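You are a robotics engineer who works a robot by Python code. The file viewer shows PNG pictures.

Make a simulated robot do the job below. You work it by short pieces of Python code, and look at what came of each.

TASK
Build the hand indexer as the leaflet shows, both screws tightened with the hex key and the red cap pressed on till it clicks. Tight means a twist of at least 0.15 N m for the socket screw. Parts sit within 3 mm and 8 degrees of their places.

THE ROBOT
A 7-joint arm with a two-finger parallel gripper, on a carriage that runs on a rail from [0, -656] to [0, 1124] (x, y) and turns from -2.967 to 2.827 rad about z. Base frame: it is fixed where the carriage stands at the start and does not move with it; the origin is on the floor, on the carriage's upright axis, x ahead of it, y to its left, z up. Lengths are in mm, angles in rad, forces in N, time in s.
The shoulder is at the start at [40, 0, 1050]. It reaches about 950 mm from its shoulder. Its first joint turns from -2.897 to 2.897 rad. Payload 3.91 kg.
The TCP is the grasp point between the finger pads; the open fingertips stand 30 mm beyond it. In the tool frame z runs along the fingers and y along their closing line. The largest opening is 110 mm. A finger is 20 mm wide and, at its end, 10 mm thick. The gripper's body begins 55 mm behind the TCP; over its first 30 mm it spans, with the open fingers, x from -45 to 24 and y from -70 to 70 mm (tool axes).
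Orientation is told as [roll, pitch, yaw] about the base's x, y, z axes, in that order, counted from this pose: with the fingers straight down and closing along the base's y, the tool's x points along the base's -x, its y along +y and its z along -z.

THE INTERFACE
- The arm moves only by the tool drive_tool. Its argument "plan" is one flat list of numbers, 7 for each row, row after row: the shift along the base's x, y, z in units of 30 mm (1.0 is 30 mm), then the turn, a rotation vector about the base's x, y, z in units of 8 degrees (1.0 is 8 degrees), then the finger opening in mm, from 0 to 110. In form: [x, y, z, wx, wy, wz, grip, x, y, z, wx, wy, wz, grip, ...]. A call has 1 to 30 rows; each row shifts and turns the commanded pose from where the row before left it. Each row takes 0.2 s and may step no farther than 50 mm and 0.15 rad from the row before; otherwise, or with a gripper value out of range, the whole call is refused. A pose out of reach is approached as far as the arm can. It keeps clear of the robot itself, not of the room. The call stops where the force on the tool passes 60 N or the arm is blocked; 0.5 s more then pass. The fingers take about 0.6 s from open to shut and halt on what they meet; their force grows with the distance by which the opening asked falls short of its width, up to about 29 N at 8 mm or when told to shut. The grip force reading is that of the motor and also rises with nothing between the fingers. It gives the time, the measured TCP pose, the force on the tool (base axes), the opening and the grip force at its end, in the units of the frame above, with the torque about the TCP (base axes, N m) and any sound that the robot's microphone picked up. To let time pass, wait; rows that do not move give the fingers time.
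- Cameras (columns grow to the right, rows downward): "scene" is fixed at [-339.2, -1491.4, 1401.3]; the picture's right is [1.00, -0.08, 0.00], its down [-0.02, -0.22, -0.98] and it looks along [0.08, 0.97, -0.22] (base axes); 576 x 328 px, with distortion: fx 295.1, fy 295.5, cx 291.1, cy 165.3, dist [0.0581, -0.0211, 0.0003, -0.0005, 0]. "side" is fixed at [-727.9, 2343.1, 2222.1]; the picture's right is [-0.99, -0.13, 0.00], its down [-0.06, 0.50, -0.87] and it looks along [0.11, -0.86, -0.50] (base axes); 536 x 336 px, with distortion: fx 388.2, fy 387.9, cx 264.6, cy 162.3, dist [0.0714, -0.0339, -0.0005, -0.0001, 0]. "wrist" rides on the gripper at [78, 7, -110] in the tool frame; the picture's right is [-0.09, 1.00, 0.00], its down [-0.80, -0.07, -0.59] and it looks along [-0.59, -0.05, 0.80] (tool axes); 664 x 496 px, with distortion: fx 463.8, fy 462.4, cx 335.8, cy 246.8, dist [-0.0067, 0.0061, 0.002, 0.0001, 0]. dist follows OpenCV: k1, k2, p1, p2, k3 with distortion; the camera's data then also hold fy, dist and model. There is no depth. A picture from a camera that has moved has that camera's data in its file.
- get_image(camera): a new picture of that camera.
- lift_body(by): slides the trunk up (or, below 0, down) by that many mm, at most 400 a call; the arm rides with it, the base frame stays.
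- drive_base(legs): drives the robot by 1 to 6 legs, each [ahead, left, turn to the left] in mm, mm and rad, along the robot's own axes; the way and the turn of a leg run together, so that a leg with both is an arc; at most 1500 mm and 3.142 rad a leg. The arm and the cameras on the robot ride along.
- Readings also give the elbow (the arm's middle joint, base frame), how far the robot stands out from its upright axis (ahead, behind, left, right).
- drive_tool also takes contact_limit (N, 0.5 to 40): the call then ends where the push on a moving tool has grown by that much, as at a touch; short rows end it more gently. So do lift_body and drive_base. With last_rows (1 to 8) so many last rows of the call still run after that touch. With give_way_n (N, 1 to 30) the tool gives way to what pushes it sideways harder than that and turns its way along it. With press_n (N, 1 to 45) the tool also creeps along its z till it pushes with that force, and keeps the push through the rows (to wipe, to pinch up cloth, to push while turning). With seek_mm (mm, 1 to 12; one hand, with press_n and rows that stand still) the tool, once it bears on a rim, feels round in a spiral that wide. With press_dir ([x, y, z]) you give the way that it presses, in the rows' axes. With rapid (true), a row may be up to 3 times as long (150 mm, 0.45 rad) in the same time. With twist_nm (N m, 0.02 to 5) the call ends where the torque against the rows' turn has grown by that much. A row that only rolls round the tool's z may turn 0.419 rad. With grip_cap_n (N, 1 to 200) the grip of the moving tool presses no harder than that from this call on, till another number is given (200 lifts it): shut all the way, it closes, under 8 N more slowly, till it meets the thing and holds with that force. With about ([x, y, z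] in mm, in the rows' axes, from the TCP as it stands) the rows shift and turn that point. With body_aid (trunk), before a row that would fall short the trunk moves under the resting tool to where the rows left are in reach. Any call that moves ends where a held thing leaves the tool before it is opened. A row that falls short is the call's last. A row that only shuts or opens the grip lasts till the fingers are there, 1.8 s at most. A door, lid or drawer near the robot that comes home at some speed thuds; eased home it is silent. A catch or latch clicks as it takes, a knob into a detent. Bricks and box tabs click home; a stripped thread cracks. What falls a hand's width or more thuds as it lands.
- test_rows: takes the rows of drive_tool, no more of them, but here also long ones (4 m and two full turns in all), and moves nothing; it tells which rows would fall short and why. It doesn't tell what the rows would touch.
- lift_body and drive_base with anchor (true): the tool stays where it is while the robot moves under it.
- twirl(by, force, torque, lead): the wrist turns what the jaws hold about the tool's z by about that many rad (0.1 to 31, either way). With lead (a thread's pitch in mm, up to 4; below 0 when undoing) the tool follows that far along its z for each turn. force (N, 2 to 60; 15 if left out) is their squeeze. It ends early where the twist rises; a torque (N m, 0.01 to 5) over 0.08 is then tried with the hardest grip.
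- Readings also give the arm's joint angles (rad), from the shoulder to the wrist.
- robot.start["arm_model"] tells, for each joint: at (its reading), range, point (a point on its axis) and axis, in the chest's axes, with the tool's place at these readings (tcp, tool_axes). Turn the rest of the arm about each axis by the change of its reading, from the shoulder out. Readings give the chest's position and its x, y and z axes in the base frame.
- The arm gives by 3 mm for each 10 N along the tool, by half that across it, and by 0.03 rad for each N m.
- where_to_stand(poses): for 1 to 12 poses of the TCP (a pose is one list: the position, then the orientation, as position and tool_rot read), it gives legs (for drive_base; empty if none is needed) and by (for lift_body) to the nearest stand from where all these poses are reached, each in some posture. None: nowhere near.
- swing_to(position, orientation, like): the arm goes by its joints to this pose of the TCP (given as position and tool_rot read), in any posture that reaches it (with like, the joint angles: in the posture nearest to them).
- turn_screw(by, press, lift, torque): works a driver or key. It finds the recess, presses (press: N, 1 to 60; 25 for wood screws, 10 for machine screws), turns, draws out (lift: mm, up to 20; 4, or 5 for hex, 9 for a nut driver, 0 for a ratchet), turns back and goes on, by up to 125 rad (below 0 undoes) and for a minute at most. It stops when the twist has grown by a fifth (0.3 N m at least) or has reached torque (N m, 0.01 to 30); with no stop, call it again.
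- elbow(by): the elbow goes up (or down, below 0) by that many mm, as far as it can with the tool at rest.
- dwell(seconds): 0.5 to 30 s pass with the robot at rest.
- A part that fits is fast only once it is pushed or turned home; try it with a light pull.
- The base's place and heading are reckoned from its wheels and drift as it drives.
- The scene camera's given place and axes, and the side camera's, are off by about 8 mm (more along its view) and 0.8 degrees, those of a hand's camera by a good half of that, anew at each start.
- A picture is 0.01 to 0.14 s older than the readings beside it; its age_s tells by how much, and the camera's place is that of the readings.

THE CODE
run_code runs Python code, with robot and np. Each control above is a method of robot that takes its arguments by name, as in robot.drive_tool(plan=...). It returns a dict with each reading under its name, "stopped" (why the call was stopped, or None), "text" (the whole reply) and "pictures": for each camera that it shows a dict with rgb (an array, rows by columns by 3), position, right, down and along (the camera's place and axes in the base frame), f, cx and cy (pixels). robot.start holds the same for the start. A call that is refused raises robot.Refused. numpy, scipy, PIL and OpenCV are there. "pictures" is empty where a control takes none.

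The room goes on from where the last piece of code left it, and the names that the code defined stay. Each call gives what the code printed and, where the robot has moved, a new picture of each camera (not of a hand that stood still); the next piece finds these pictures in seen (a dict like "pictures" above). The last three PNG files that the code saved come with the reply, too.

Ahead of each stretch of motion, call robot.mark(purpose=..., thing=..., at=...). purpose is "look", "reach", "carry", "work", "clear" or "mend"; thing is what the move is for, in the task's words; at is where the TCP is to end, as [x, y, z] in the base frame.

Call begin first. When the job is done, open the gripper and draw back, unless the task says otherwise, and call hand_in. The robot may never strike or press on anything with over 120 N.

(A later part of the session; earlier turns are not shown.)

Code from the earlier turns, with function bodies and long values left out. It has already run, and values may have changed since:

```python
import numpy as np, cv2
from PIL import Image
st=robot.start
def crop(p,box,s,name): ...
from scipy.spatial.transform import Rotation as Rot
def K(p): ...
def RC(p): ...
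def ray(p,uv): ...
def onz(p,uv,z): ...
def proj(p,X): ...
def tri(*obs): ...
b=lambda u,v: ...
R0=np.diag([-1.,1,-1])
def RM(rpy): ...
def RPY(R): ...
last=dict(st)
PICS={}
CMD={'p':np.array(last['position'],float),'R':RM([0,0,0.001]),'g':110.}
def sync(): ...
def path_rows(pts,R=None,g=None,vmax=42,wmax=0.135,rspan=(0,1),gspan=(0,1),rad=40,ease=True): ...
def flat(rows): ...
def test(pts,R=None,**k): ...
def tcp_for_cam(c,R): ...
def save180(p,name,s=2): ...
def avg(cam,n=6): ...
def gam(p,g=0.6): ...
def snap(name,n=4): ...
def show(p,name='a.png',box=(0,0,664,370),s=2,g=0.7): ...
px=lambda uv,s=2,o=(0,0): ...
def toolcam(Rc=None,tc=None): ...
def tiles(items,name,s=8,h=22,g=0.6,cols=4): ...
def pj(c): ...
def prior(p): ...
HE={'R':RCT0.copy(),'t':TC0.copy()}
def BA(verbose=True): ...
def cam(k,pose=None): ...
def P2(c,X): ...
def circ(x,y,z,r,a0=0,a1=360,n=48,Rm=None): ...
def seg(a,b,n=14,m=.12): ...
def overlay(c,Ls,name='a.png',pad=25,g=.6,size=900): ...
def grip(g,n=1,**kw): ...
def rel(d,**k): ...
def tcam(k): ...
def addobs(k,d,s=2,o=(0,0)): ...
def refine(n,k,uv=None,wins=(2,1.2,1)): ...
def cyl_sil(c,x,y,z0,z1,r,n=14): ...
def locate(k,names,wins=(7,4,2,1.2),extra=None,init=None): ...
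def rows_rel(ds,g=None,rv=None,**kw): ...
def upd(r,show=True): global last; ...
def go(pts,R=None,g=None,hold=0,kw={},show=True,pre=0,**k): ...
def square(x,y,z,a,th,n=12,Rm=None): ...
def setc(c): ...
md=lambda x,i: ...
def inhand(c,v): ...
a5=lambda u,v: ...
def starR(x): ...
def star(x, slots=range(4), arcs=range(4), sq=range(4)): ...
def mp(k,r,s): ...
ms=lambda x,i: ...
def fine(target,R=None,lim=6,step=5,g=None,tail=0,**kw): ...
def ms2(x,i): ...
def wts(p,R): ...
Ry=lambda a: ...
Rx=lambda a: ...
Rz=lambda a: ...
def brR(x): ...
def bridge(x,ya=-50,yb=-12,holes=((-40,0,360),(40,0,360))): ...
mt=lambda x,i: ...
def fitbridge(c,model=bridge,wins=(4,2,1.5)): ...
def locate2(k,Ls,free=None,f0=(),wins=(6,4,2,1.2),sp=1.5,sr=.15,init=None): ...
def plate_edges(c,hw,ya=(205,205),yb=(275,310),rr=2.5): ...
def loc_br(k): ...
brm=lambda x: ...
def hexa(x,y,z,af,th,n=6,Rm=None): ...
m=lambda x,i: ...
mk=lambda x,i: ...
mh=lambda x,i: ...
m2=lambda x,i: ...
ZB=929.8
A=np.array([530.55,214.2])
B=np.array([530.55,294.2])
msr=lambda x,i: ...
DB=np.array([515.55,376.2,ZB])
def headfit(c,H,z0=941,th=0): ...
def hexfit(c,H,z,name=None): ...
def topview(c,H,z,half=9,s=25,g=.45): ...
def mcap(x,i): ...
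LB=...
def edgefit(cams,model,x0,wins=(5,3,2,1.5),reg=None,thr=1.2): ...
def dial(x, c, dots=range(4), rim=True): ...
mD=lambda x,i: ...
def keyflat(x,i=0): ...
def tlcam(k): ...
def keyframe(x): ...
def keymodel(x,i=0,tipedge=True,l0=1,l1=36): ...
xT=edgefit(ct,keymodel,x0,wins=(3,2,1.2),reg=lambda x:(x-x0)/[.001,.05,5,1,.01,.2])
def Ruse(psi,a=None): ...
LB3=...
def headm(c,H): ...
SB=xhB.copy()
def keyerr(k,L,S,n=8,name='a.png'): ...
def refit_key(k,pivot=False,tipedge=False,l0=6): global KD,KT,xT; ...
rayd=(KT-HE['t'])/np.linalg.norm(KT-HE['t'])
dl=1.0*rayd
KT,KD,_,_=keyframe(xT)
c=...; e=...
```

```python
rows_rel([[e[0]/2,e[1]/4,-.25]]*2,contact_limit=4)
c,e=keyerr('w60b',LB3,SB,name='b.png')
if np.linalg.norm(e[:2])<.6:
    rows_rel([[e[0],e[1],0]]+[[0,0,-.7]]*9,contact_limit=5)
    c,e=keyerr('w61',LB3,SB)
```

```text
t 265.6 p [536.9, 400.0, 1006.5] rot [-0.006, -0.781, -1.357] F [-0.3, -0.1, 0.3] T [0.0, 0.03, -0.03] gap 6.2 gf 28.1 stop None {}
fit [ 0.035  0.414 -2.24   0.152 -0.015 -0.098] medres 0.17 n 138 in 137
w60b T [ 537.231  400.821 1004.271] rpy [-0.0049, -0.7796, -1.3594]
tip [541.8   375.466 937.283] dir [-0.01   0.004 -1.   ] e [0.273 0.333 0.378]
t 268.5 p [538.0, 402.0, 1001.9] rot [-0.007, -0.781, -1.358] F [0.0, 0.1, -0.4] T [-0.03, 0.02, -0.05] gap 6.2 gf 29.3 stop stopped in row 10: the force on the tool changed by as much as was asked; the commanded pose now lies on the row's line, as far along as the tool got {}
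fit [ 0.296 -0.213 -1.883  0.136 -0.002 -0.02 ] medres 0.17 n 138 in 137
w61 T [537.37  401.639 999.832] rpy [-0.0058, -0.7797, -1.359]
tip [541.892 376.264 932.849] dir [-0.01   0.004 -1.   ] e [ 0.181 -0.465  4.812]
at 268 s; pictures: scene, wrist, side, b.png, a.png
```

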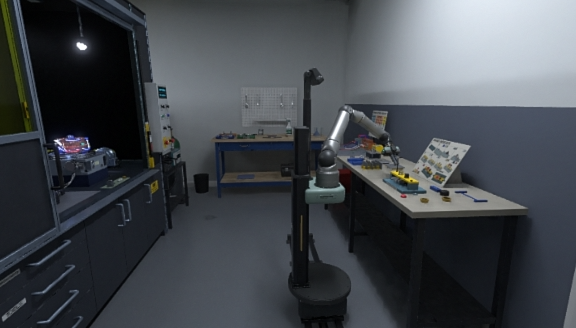

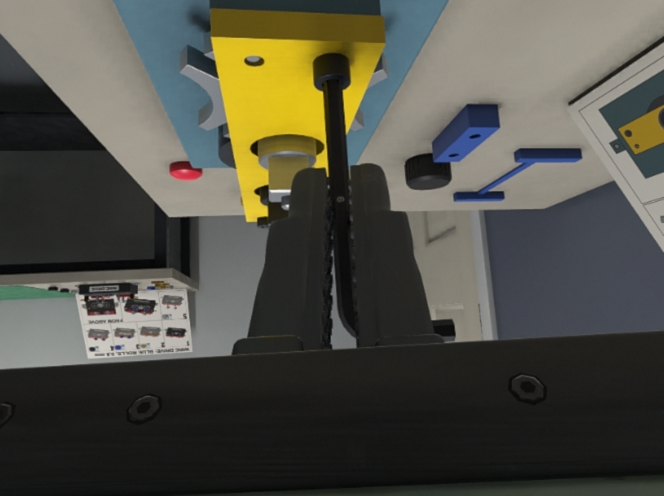

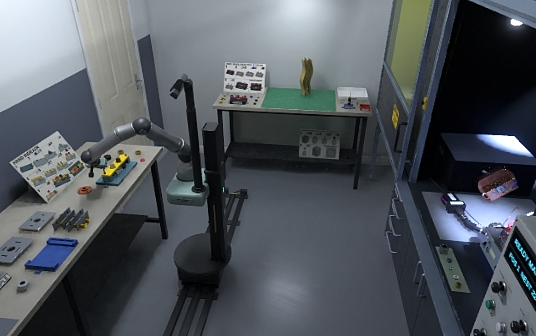

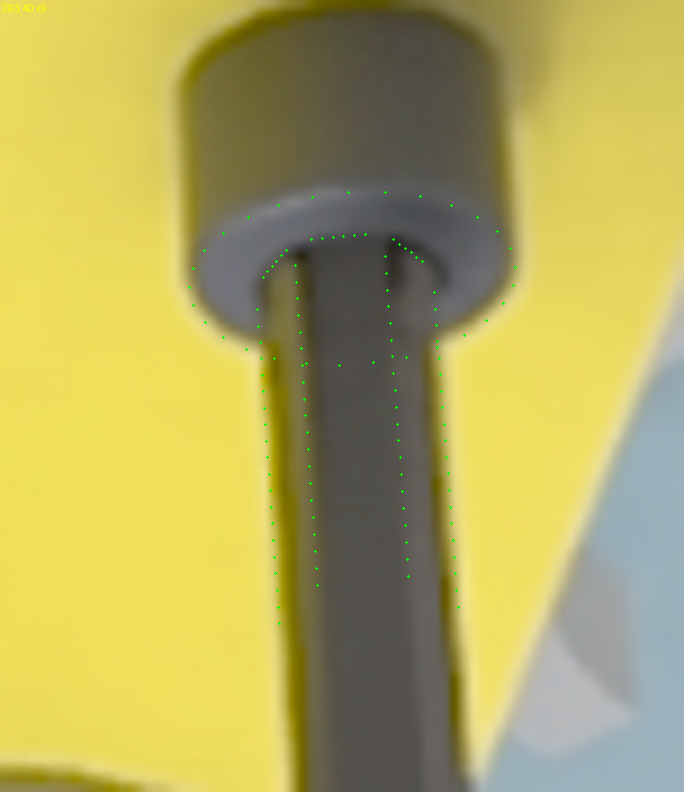

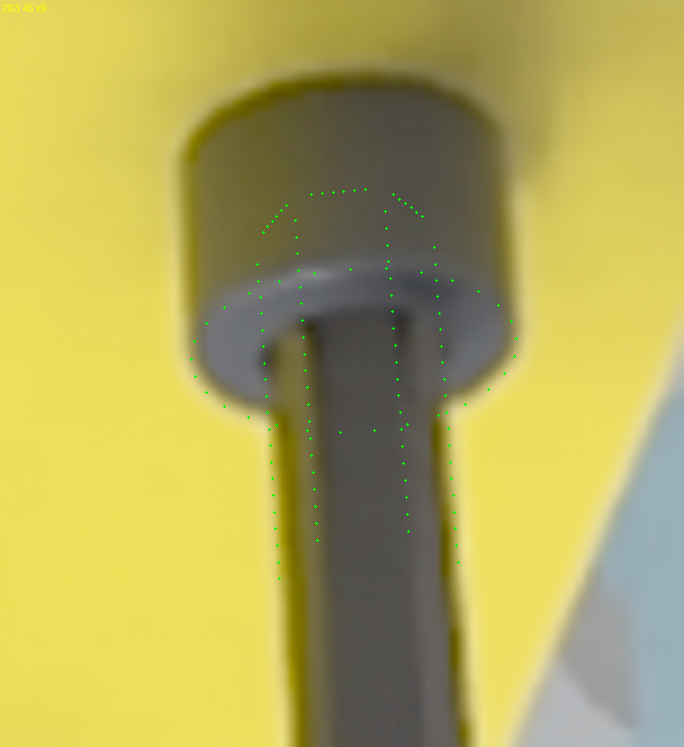

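```python
def twist(S):
    r=np.r_[S[:2],0]-np.r_[np.array(last['position'])[:2],0];return last['ft_torque'][2]-np.cross(r/1000,last['force'])[2]
def turnkey(S,ang,T,step=.03,dz=0,**kw):
    n=int(round(ang/step));ab=[float(S[0]-T[0]),float(S[1]-T[1]),-40.]
    r=rows_rel([[0,0,dz/n,0,0,-ang/n]]*n,about=ab,**kw);print('twist %.3f'%twist(S));return r
turnkey(SB+[.15,.15,0],.24,c['T'],twist_nm=.28)
snap('w62',8);c,LL=locate2('w62',LB3,sr=.15);show(c,g=.55)
Image.fromarray(np.hstack([cv2.resize(gam(PICS[k],.45)[40:350,290:470],None,fx=3,fy=3,interpolation=cv2.INTER_CUBIC) for k in('w61','w62')])).save('b.png');print(c['T']+c['Rt']@KT)
```

```text
t 270.3 p [544.2, 401.3, 1003.0] rot [0.0, -0.784, -1.602] F [-0.4, 0.5, 0.1] T [-0.01, 0.01, 0.0] gap 6.1 gf 28.7 stop None {}
twist 0.011
fit [-0.012  0.747 -1.827  0.15   0.001  0.575] medres 0.19 n 133 in 130
w62 T [ 543.252  401.6   1000.18 ] rpy [-0.0004, -0.7822, -1.596]
[542.04  375.695 933.258]
at 270 s; pictures: scene, wrist, side, a.png, b.png
```

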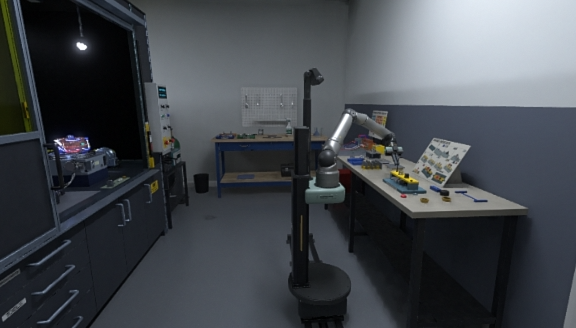

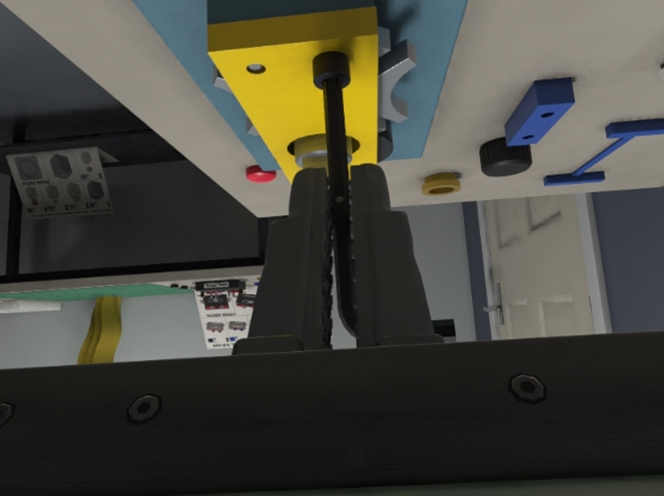

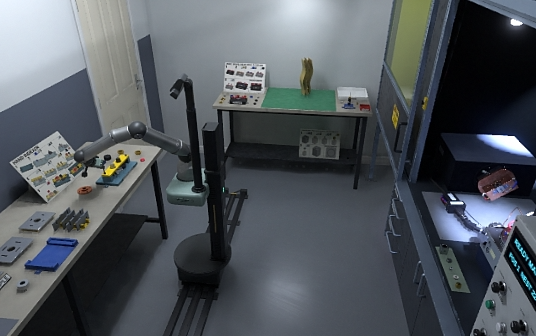

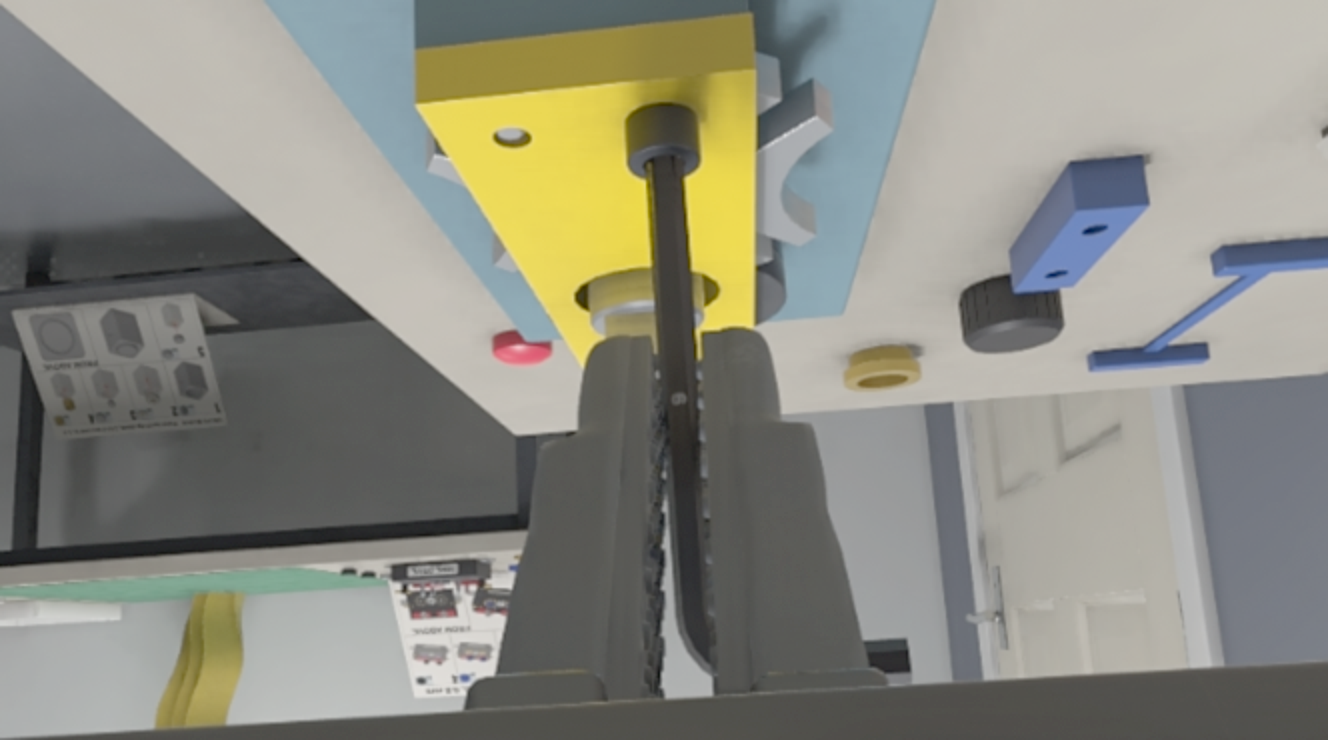

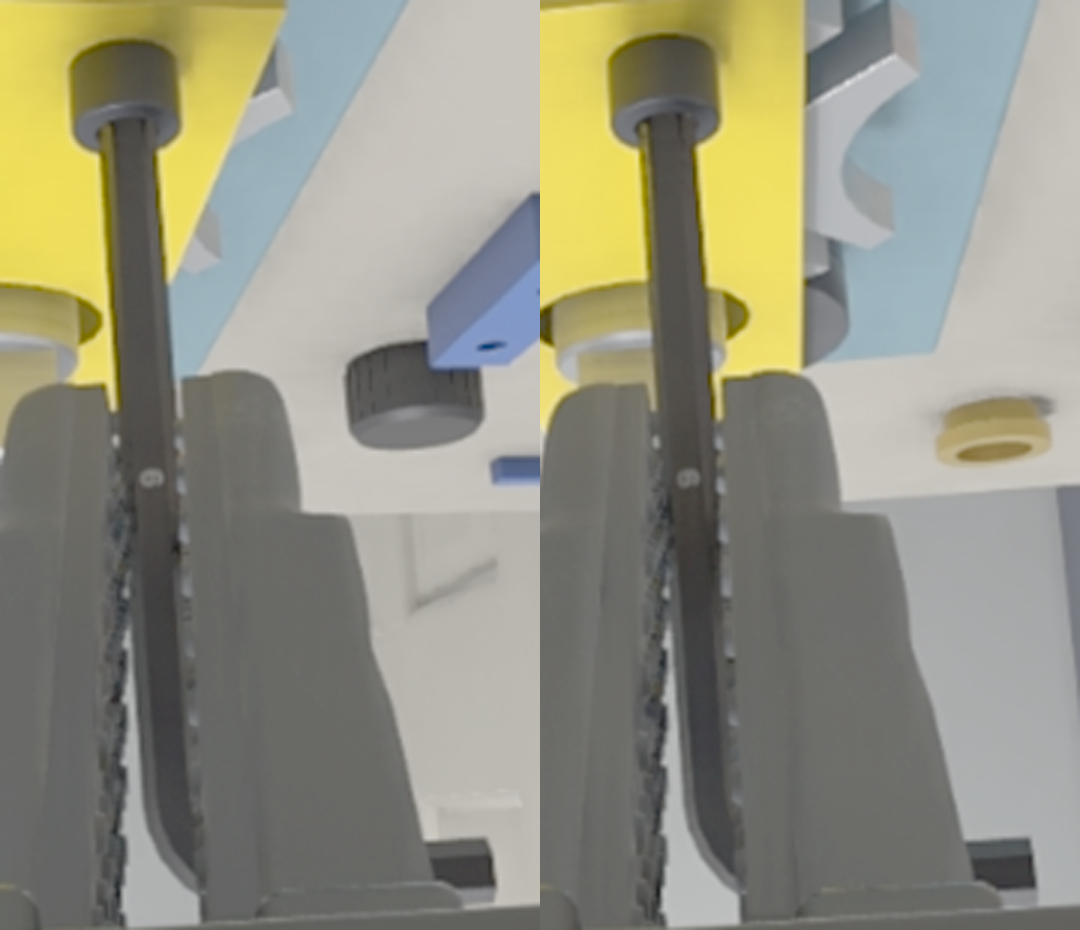

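```python
turnkey(SB+[.15,.15,0],.3,c['T'],step=.05,dz=-.4,twist_nm=.25)
snap('w63',8);c,LL=locate2('w63',[LB3[1],LB3[2],LB3[3],LB3[5]],sr=.15)
Image.fromarray(np.hstack([cv2.resize(gam(PICS[k],.45)[40:350,290:470],None,fx=3,fy=3,interpolation=cv2.INTER_CUBIC) for k in('w62','w63')])).save('b.png');print(c['T']+c['Rt']@KT,last['joint angles'])
```

```text
t 271.8 p [552.0, 399.6, 1001.3] rot [0.001, -0.783, -1.901] F [0.1, -0.1, 3.2] T [-0.01, 0.04, 0.01] gap 5.3 gf 29.3 stop None {}
twist 0.007
fit [-0.418  0.312 -1.079  0.038 -0.016 -0.017] medres 0.08 n 105 in 104
w63 T [ 550.867  400.577 1000.118] rpy [0.0015, -0.7828, -1.9017]
[542.022 376.16  933.21 ] [-0.853, 0.878, -0.672, 1.314, -0.129, 1.555, 2.192]
at 272 s; pictures: scene, wrist, side, b.png
```

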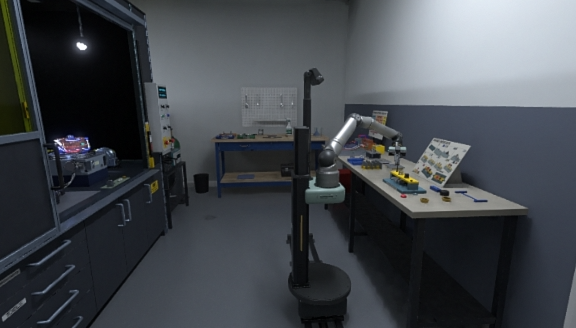

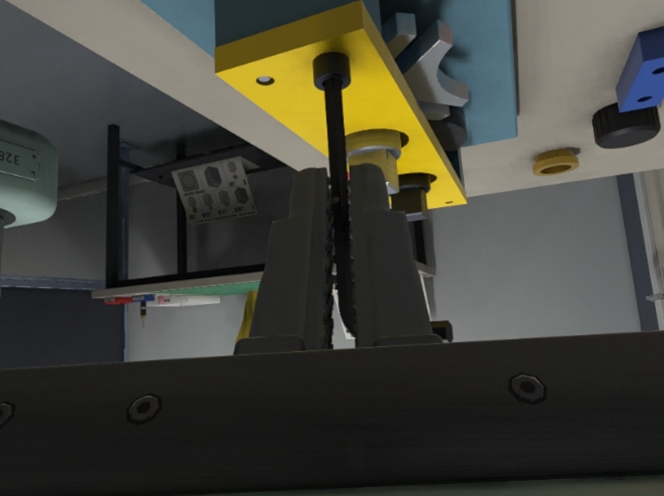

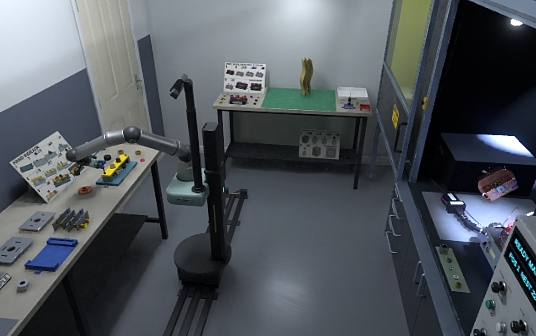

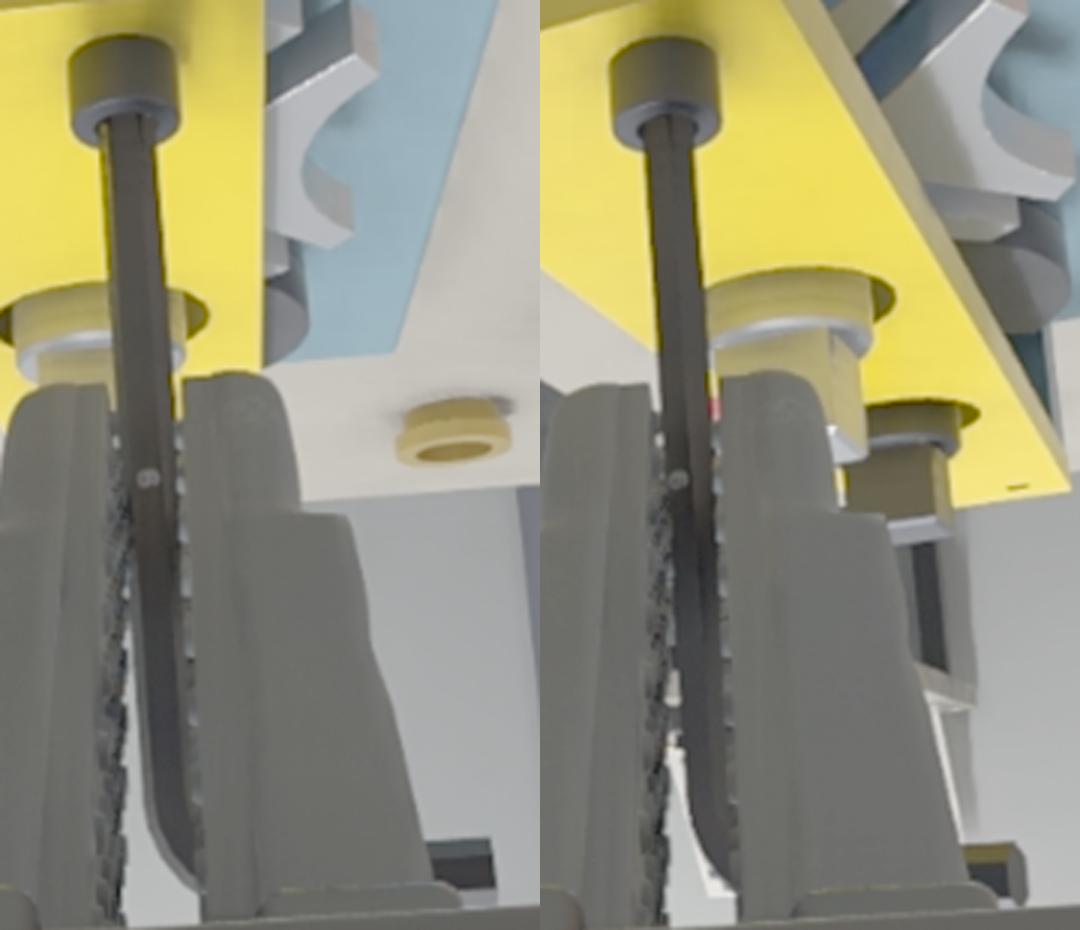

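```python
def keypts(S,ang):
    d=np.array([np.cos(ang),np.sin(ang),0]);b=np.array([S[0],S[1],933.])
    return np.vstack([seg(b,b+[0,0,89.5],30,0),seg(b+[0,0,89.5],b+[0,0,89.5]+33*d,15,0)])
def boxd(q,lo,hi): return np.linalg.norm(np.maximum(np.maximum(np.array(lo)-q,q-np.array(hi)),0),axis=1).min()
def clear_rows(rows,KP,g):
    p=CMD['p'].copy();R=CMD['R'].copy();out=[]
    for r in rows:
        m=1e9
        for j in range(4):
            p=p+np.array(r[:3])*30/4;R=Rot.from_rotvec(np.array(r[3:6])*np.radians(8)/4).as_matrix()@R;q=(KP-p)@R;q[:,1]=np.abs(q[:,1])
            m=min(m,boxd(q,[-10,g/2,0],[10,g/2+13,30]),boxd(q,[-12,g/2,-55],[12,g/2+22,0]),boxd(q,[-45,0,-200],[24,70,-55]))
        out.append(round(float(m-3.5),1))
    return out
cc=cam('w63');o,d=ray(cc,(449.5,331));q=o+d*np.linspace(100,160,601)[:,None];j=np.argmin(np.abs(np.linalg.norm(q[:,:2]-SB[:2],axis=1)-32.6)+ (np.arange(601)>380)*99);print('short arm end',q[j],np.degrees(np.arctan2(*(q[j]-SB)[[1,0]])))
setc(cc);CMD['R']=cc['Rt']
ya=np.radians(11);RV=Rz(ya)@R0;GV=np.r_[SB[:2]+6*np.array([np.cos(ya),np.sin(ya)]),1031]
out=np.array([.325,.946,0])
PTH=[CMD['p']+32*out+[0,0,20],CMD['p']+32*out+[0,0,82],GV+[0,0,52],GV+[0,0,22]]
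kw_=dict(rspan=(.15,.88),rad=[15,25,15],wmax=.148)
rows,*_=path_rows(PTH,RV,**kw_);print(len(rows),clear_rows(rows,keypts(SB,ya),30));test(PTH,RV,**kw_)
```

```text
short arm end [ 574.346  380.436 1024.379] 8.176065145801328
22 [7.4, 8.4, 10.3, 14.0, 16.8, 19.8, 20.5, 21.5, 21.5, 23.2, 26.8, 30.6, 32.7, 31.2, 29.2, 28.0, 27.6, 25.1, 19.2, 13.9, 11.8, 11.5]
22 every row is in reach
at 272 s; pictures: scene, wrist, side
```

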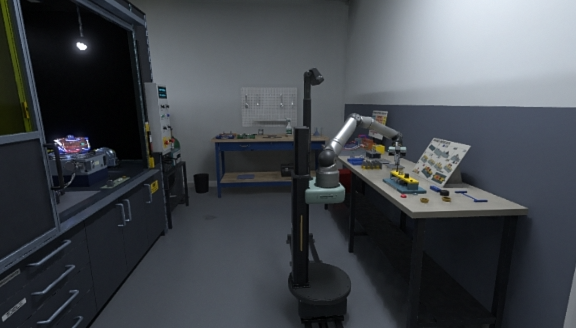

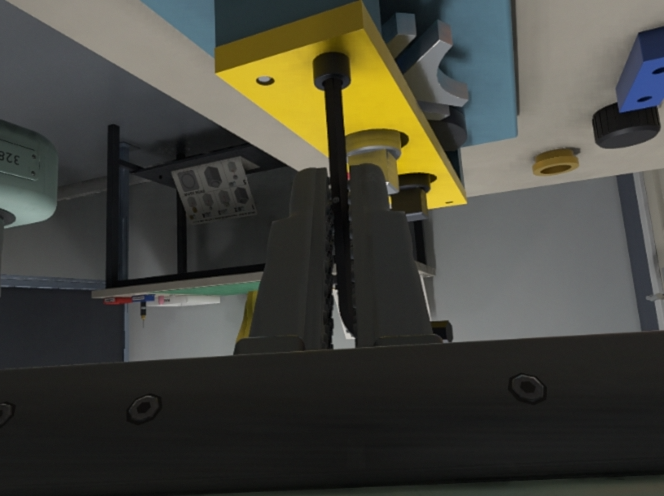

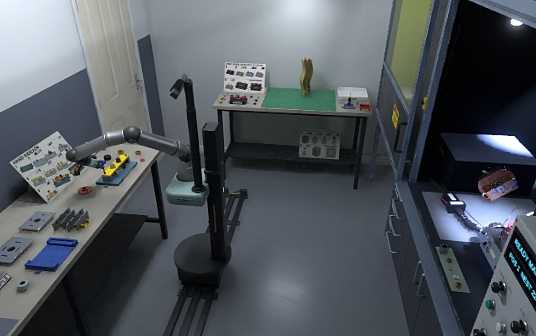

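```python
robot.mark(purpose='reach',thing='hex key, by its bend',at=list(GV))
r=upd(robot.drive_tool(plan=flat([[0,0,.5/30,0,0,0,14],[0]*6+[14],[0]*6+[30]])));CMD['g']=30
snap('w64',8);c,LL=locate2('w64',[LB3[1],LB3[2],LB3[3],LB3[5]],sr=.15);show(c,g=.5)
```

```text
t 273.0 p [552.1, 399.5, 1001.2] rot [-0.001, -0.783, -1.901] F [-0.3, 0.9, -0.4] T [0.02, 0.02, -0.01] gap 30.4 gf 0.0 stop None {'mean force': [-0.07, 0.02, -0.29]}
fit [-0.472  0.258 -1.139  0.031 -0.033 -0.087] medres 0.06 n 105 in 105
w64 T [550.92  400.399 999.97 ] rpy [-0.0002, -0.7832, -1.9025]
at 273 s; pictures: scene, wrist, side, a.png
```

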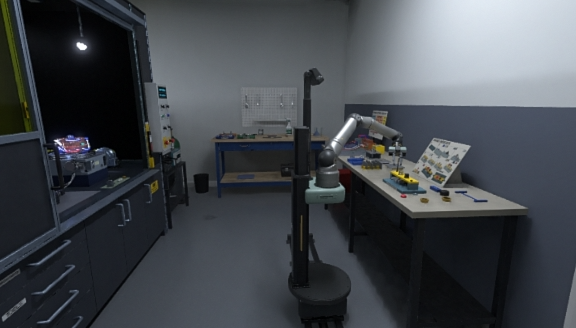

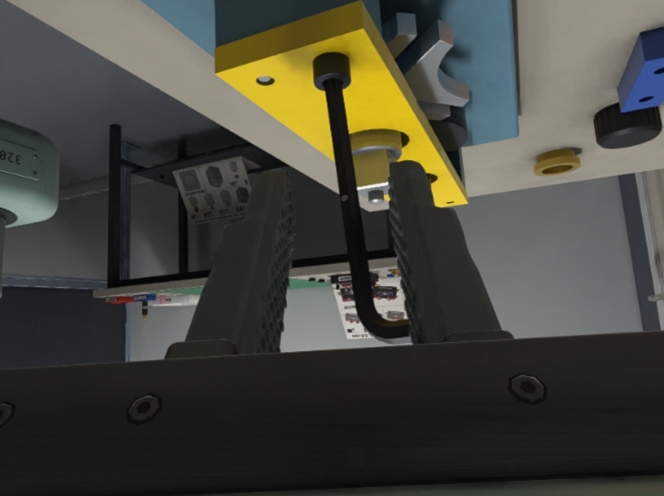

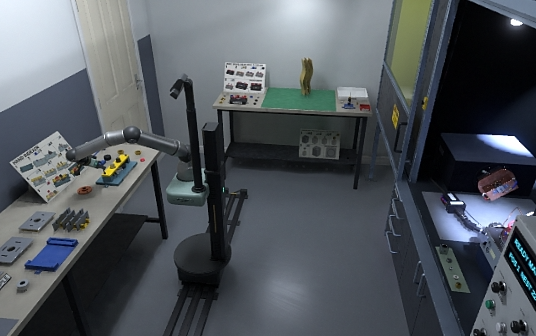

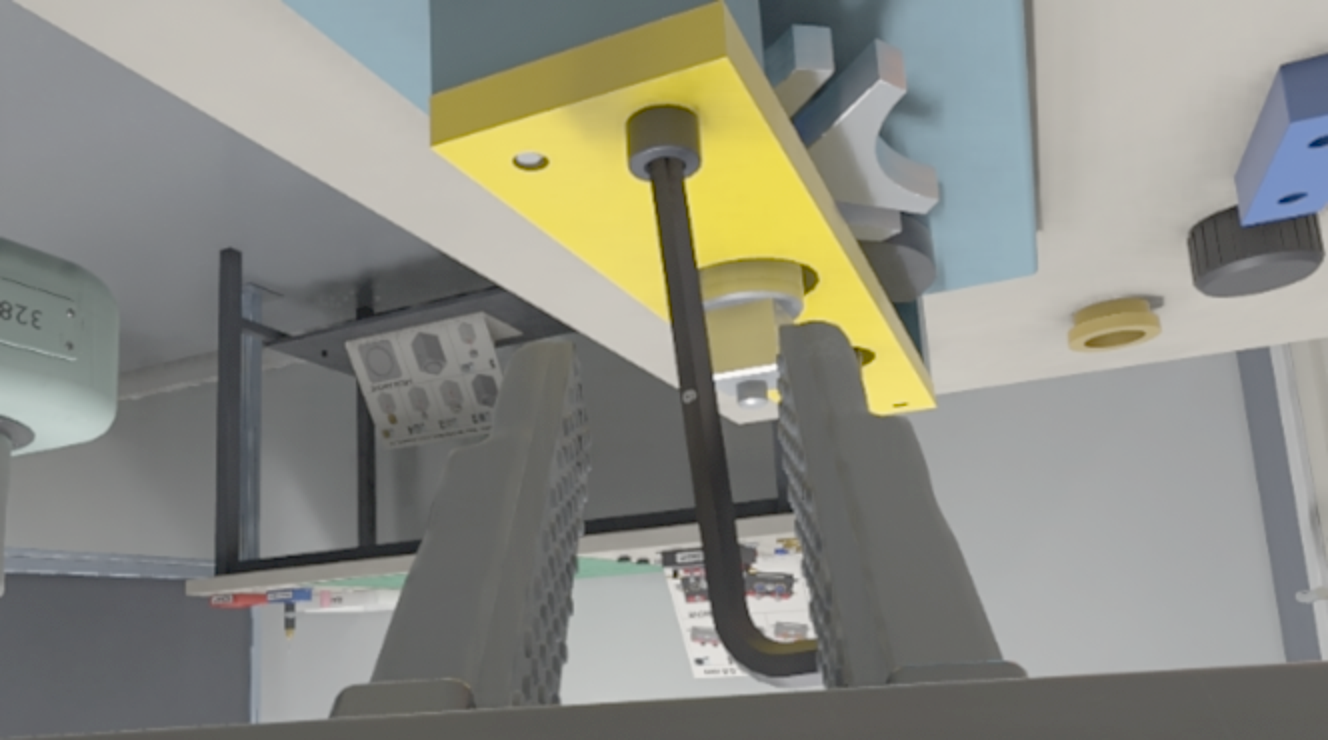

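```python
PTH[-1]=GV+[2,0,26];PTH[-2]=GV+[2,0,52]
go(PTH,RV,**kw_);print(last['joint angles'])
snap('w65',8);c,LL=locate2('w65',LB,sr=.1);show(c,g=.5)
```

```text
t 278.1 p [549.7, 375.5, 1057.5] rot [-0.004, -0.001, 0.196] F [-0.3, 0.0, 0.3] T [0.01, 0.02, -0.02] gap 30.4 gf 0.0 stop None {}
[-0.342, 0.403, -0.138, 1.618, 0.056, 1.122, -0.005]
fit [ 0.457  0.289 -0.763  0.004 -0.008  0.093] medres 0.32 n 63 in 58
w65 T [ 549.908  376.471 1056.477] rpy [-0.004, -0.0009, 0.197]
at 278 s; pictures: scene, wrist, side, a.png
```

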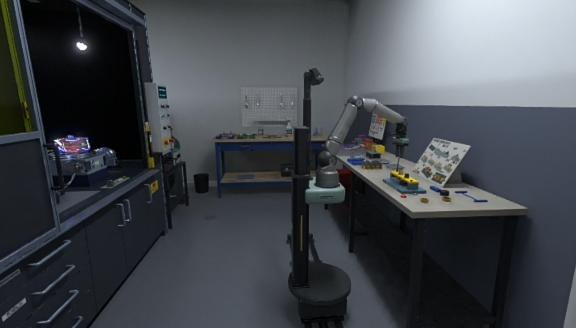

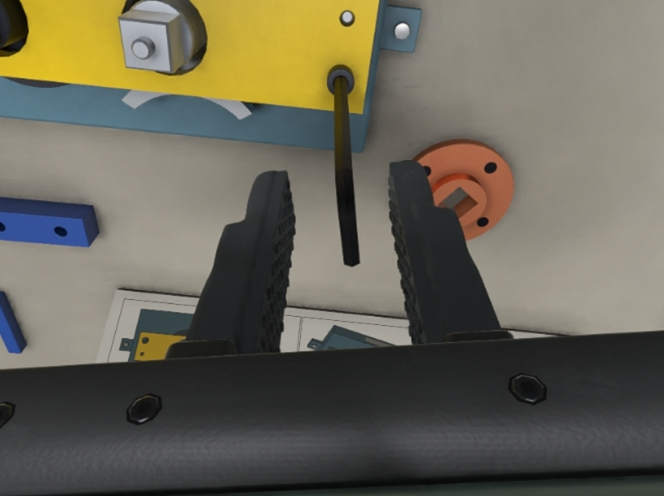

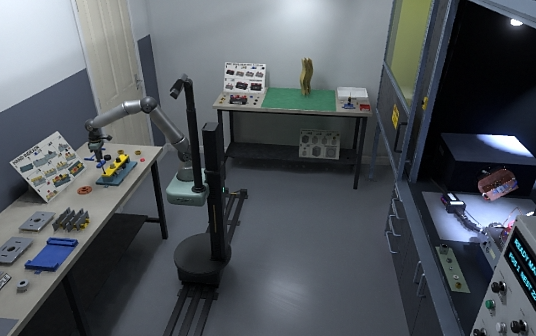

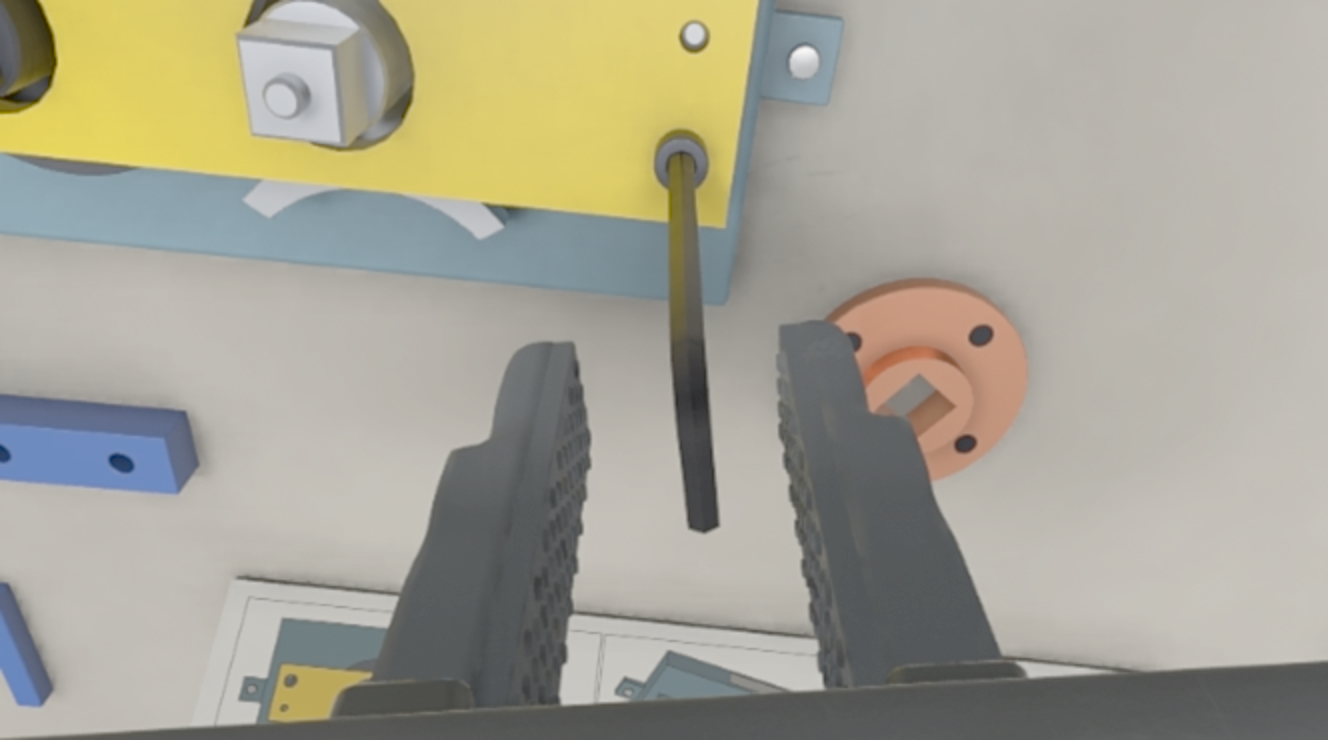

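```python
def prism_sil(c,a,b,cor,n=16,r=3.4):
    d=(b-a)/np.linalg.norm(b-a);e2=np.cross(d,cor);O=[r*(np.cos(t)*cor+np.sin(t)*e2) for t in np.radians(np.arange(0,360,60))]
    w=np.cross(d,a-c['position']);w/=np.linalg.norm(w);f=np.cross(w,d);val=[((a+o-c['position'])@w)/abs((a+o-c['position'])@f) for o in O]
    return [seg(a+O[j],b+O[j],n,0) for j in(np.argmin(val),np.argmax(val))]
KL=89.6
def standkey(x,c,la=(10,78),sa=(12,31),end=False):
    R=starR(x);t=x[:3];up=R[:,2];d=R[:,0]
    L=prism_sil(c,t+la[0]*up,t+la[1]*up,d,24)
    if sa: L+=prism_sil(c,t+KL*up+sa[0]*d,t+KL*up+sa[1]*d,up,12)
    if end:
        q=t+KL*up+32.5*d;L+=[seg(q+3.46*up,q+1.73*up+s*3*R[:,1],6,.2) for s in(-1,1)]
    return L
LB5=[seg([558.55,215,ZB],[558.55,365,ZB],40,0),seg([512,388.9,ZB],[556,388.9,ZB],20,0),circ(*B,ZB,19.2,25,130,20),circ(*A,ZB,19.2,20,120,16),circ(*DB,3.3,n=20)]
c,LL=locate2('w65',LB5,sr=.1)
cs=[cam('w64'),c];mk2=lambda x,i:standkey(x,cs[0],sa=(12,17)) if i==0 else standkey(x,cs[1],end=True)
x0=np.array([SB[0],SB[1],932.9,0,.045,ya])
xkB=edgefit(cs,mk2,x0,wins=(7,4,2,1.2),reg=lambda x:(x-x0)[:3]/[.3,.3,.3]);overlay(cs[0],mk2(xkB,0),'a.png');overlay(cs[1],mk2(xkB,1),'b.png')
```

```text
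fit [ 0.466  0.28  -0.693 -0.007 -0.006  0.042] medres 0.20 n 110 in 103
w65 T [ 549.917  376.462 1056.547] rpy [-0.0041, -0.0009, 0.1965]
fit [541.856 375.902 933.424  -0.018   0.081   0.204] medres 0.09 n 137 in 128
at 278 s; pictures: a.png, b.png
```

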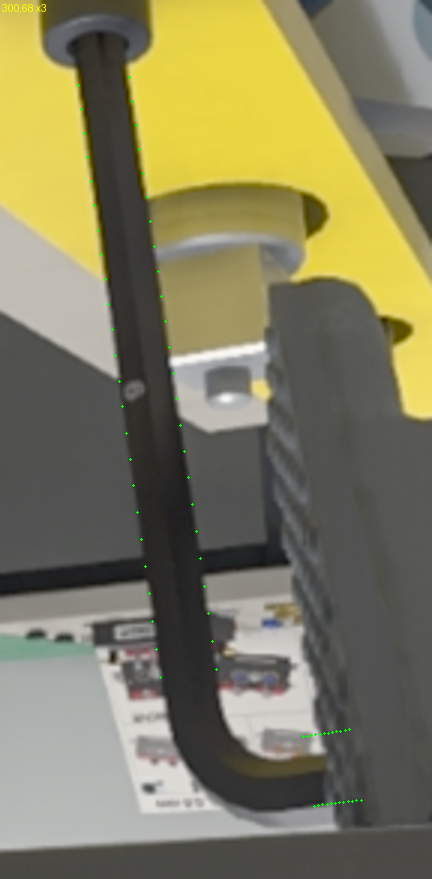

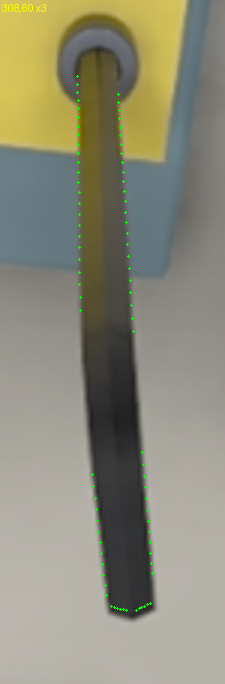

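```python
Rk=starR(xkB);G=xkB[:3]+Rk@[5.5,0,97.6];setc(c);CMD['R']=c['Rt']
fine(G,Rk@R0,g=20,lim=3)
snap('w66',8);c,LL=locate2('w66',LB5,sr=.1);print((c['Rt']@R0).T@(xkB[:3]-c['T']),(c['Rt']@R0).T@(xkB[:3]+Rk@[0,0,85]-c['T']))
grip(0,grip_cap_n=200)
snap('w67',8);c,LL=locate2('w67',LB5,sr=.1);show(c,g=.5)
x0=xkB.copy();mk3=lambda x,i:standkey(x,c,la=(8,55),sa=None)
xk=edgefit(c,mk3,x0,wins=(4,2,1.2),reg=lambda x:(x-x0)/[.2,.2,.01,.02,.005,.001]);overlay(c,mk3(xk,0)+standkey(xk,c,end=True)[2:],'b.png')
KH=(c['Rt'].T@(xk[:3]-c['T']),c['Rt'].T@starR(xk)[:,2]);print(KH)
```

```text
t 279.8 p [554.8, 378.1, 1031.2] rot [0.0, 0.078, 0.197] F [0.2, 0.1, 0.0] T [-0.05, -0.03, -0.04] gap 20.4 gf 0.1 stop None {}
fit [-0.451 -0.122 -1.22   0.006 -0.003 -0.007] medres 0.20 n 89 in 84
w66 T [ 554.192  378.35  1029.836] rpy [-0.0006, 0.079, 0.1971]
[ -4.933   0.078 -97.104] [ -4.548   0.202 -12.105]
t 280.3 p [554.8, 378.1, 1031.2] rot [0.0, 0.078, 0.197] F [-1.2, -0.2, 0.8] T [-0.07, -0.03, 0.01] gap 5.5 gf 28.8 stop None {'mean force': [-0.48, -0.21, 0.2]}
fit [-0.243 -0.025 -1.316  0.008 -0.005  0.023] medres 0.24 n 90 in 85
w67 T [ 554.371  378.391 1029.78 ] rpy [-0.0012, 0.0784, 0.1974]
fit [542.005 375.913 933.424  -0.013   0.086   0.204] medres 0.12 n 46 in 39
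(array([ 5.024,  0.116, 97.048]), array([-0.008, -0.005, -1.   ]))
at 280 s; pictures: scene, wrist, side, a.png, b.png
```

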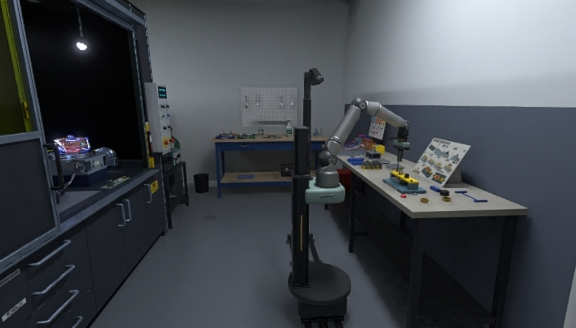

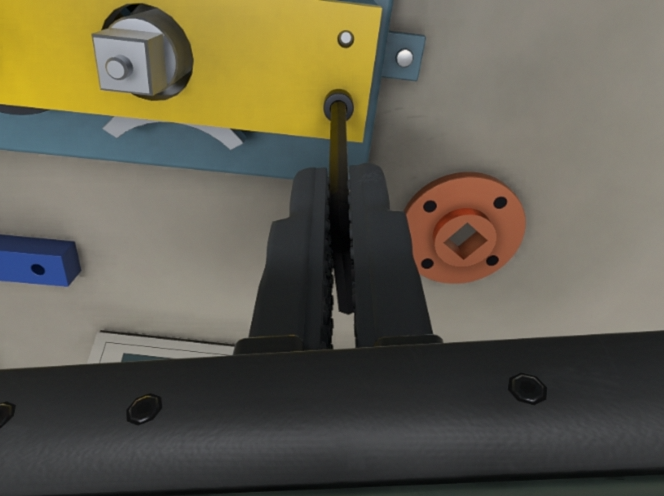

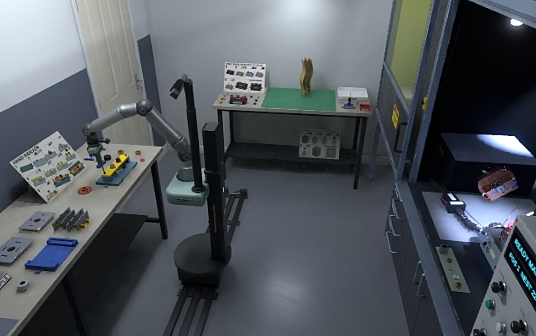

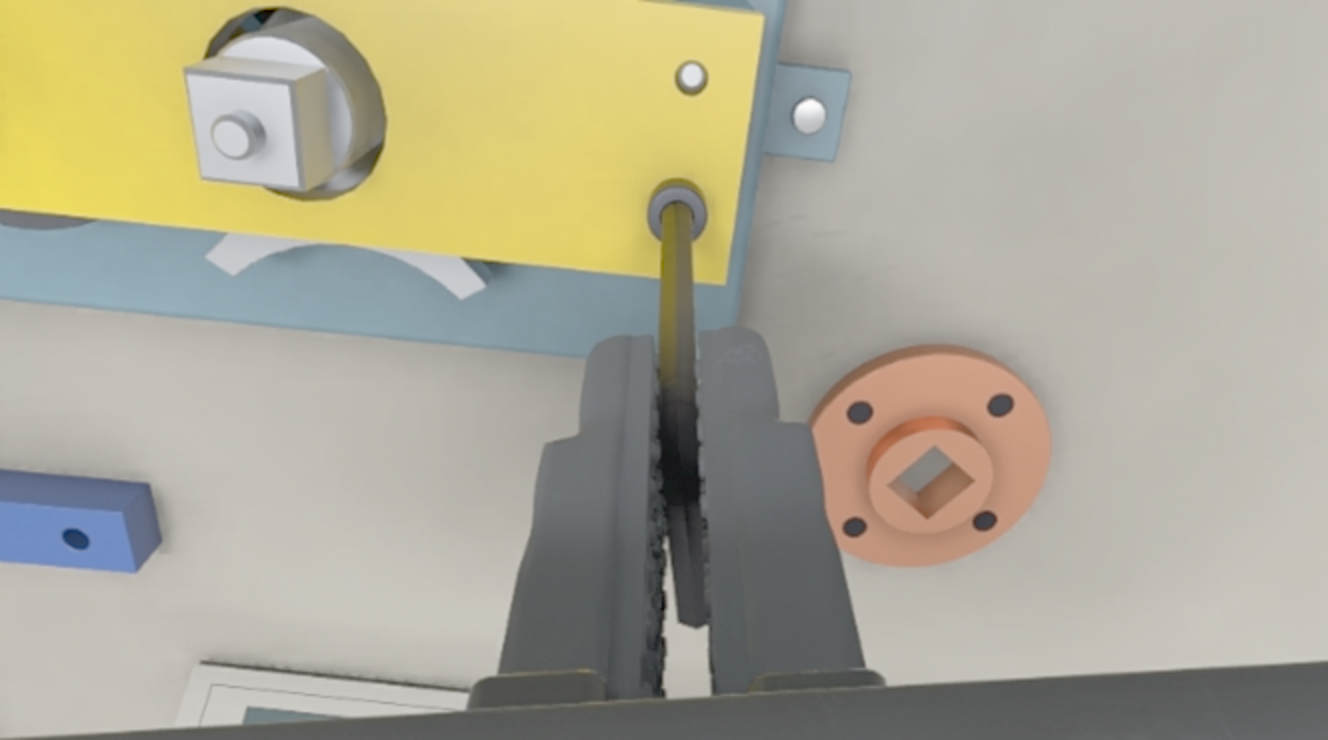

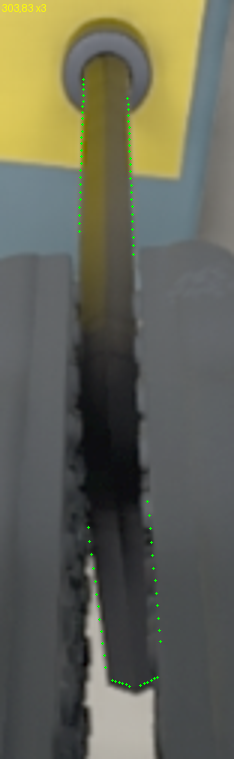

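```python
robot.mark(purpose='work',thing='hex key in the left screw',at=[547,376,1030])
ab=np.r_[SB[:2],935.3]-c['T']
rows_rel([[0,0,-.2,.015/3,-.084/3,0]]*3,about=[float(v) for v in ab],contact_limit=12)
snap('w68',4);c,LL=locate2('w68',LB5,sr=.1);print(c['T']+c['Rt']@KH[0],c['Rt']@KH[1])
r=turnkey(SB,.6,c['T'],step=.03,twist_nm=.27);print(r['text'][:300])
snap('w69',8);c,LL=locate2('w69',LB5,sr=.1);print(c['T']+c['Rt']@KH[0],c['Rt']@KH[1])
Image.fromarray(np.hstack([cv2.resize(gam(PICS[k],.45)[70:350,290:400],None,fx=4,fy=4,interpolation=cv2.INTER_CUBIC) for k in('w68','w69')])).save('b.png')
```

```text
t 281.3 p [546.2, 377.4, 1031.9] rot [-0.012, -0.005, 0.196] F [-0.9, -0.9, 0.1] T [-0.1, -0.01, -0.04] gap 5.6 gf 28.6 stop None {}
fit [ 0.139  0.418 -1.675  0.017 -0.005 -0.093] medres 0.21 n 93 in 84
w68 T [ 546.337  378.017 1030.201] rpy [-0.0129, -0.0061, 0.1951]
[542.205 376.042 933.131] [0.001 0.008 1.   ]
t 286.2 p [548.3, 376.4, 1032.8] rot [-0.011, 0.0, -0.177] F [0.6, 0.4, -0.1] T [-0.02, 0.01, 0.17] gap 5.6 gf 28.6 stop stopped in row 14: the torque grew by the amount asked; the commanded pose is now the measured one {}
twist 0.172
time: 286.2
position: [548.3, 376.4, 1032.8]
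tool_rot: [-0.011, 0.0, -0.177]
force: [0.6, 0.4, -0.1]
ft_torque: [-0.02, 0.01, 0.17]
finger_gap: 5.6
grasp_force: 28.6
joint angles: [-0.396, 0.428, -0.204, 1.662, 0.086, 1.065, 0.344]
elbow: [220.8, 319.7, 1381.5]
joints allow a turn about the tool's z
fit [-0.41  -0.137 -1.738  0.023 -0.004 -0.005] medres 0.19 n 110 in 89
w69 T [ 547.226  375.724 1030.808] rpy [-0.0109, -0.0007, -0.1775]
[542.18  375.672 933.761] [0.008 0.004 1.   ]
at 286 s; pictures: scene, wrist, side, b.png
```

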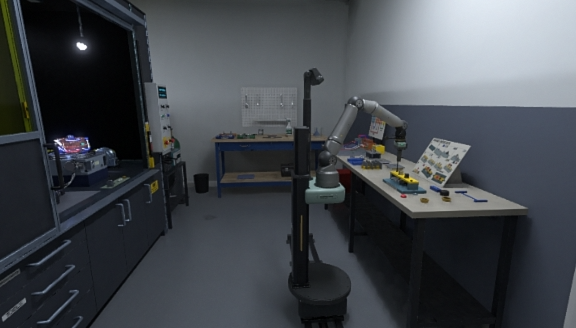

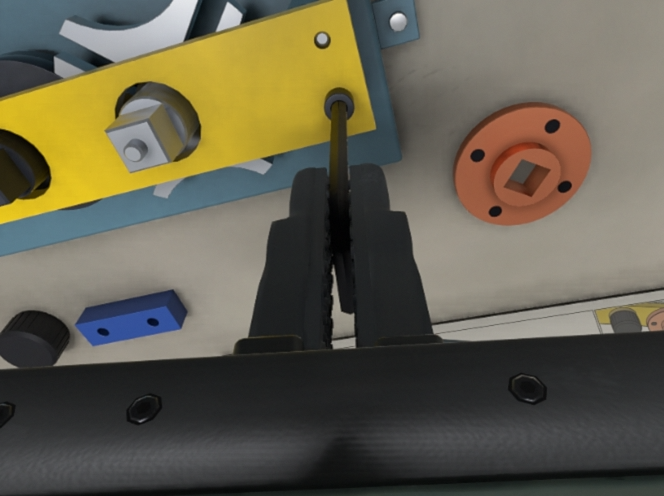

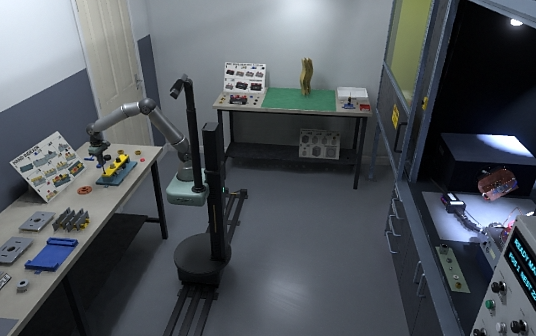

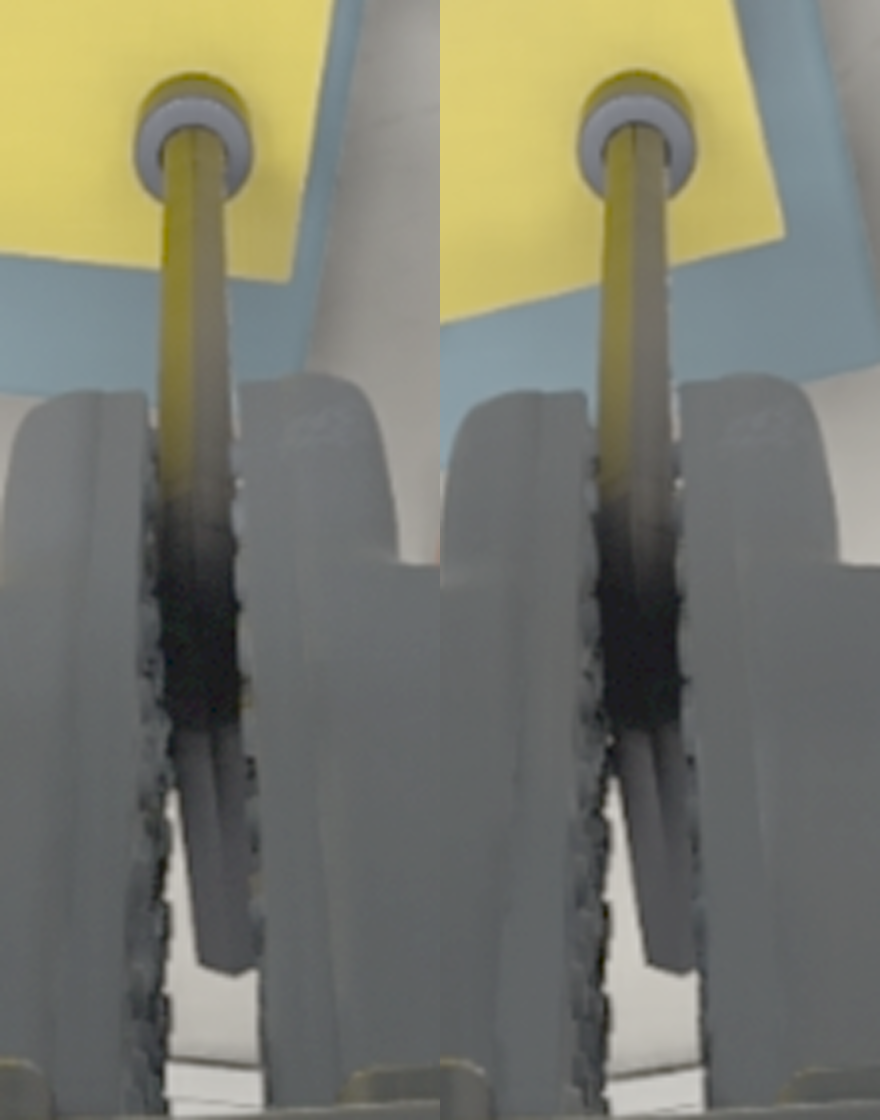

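```python
r=turnkey(SB,.045,c['T'],step=.015);print(r['text'][:160],[k for k in r if k not in st])
```

```text
t 286.9 p [548.3, 376.5, 1032.8] rot [-0.014, -0.003, -0.208] F [-1.7, -0.1, 3.3] T [-0.05, 0.05, 0.3] gap 5.4 gf 28.6 stop None {}
twist 0.301
time: 286.9
position: [548.3, 376.5, 1032.8]
tool_rot: [-0.014, -0.003, -0.208]
force: [-1.7, -0.1, 3.3]
ft_torque: [-0.05, 0.05, 0.3]
finger_gap: 5.4
grasp_for ["joints allow a turn about the tool's z of"]
at 287 s; pictures: scene, wrist, side
```

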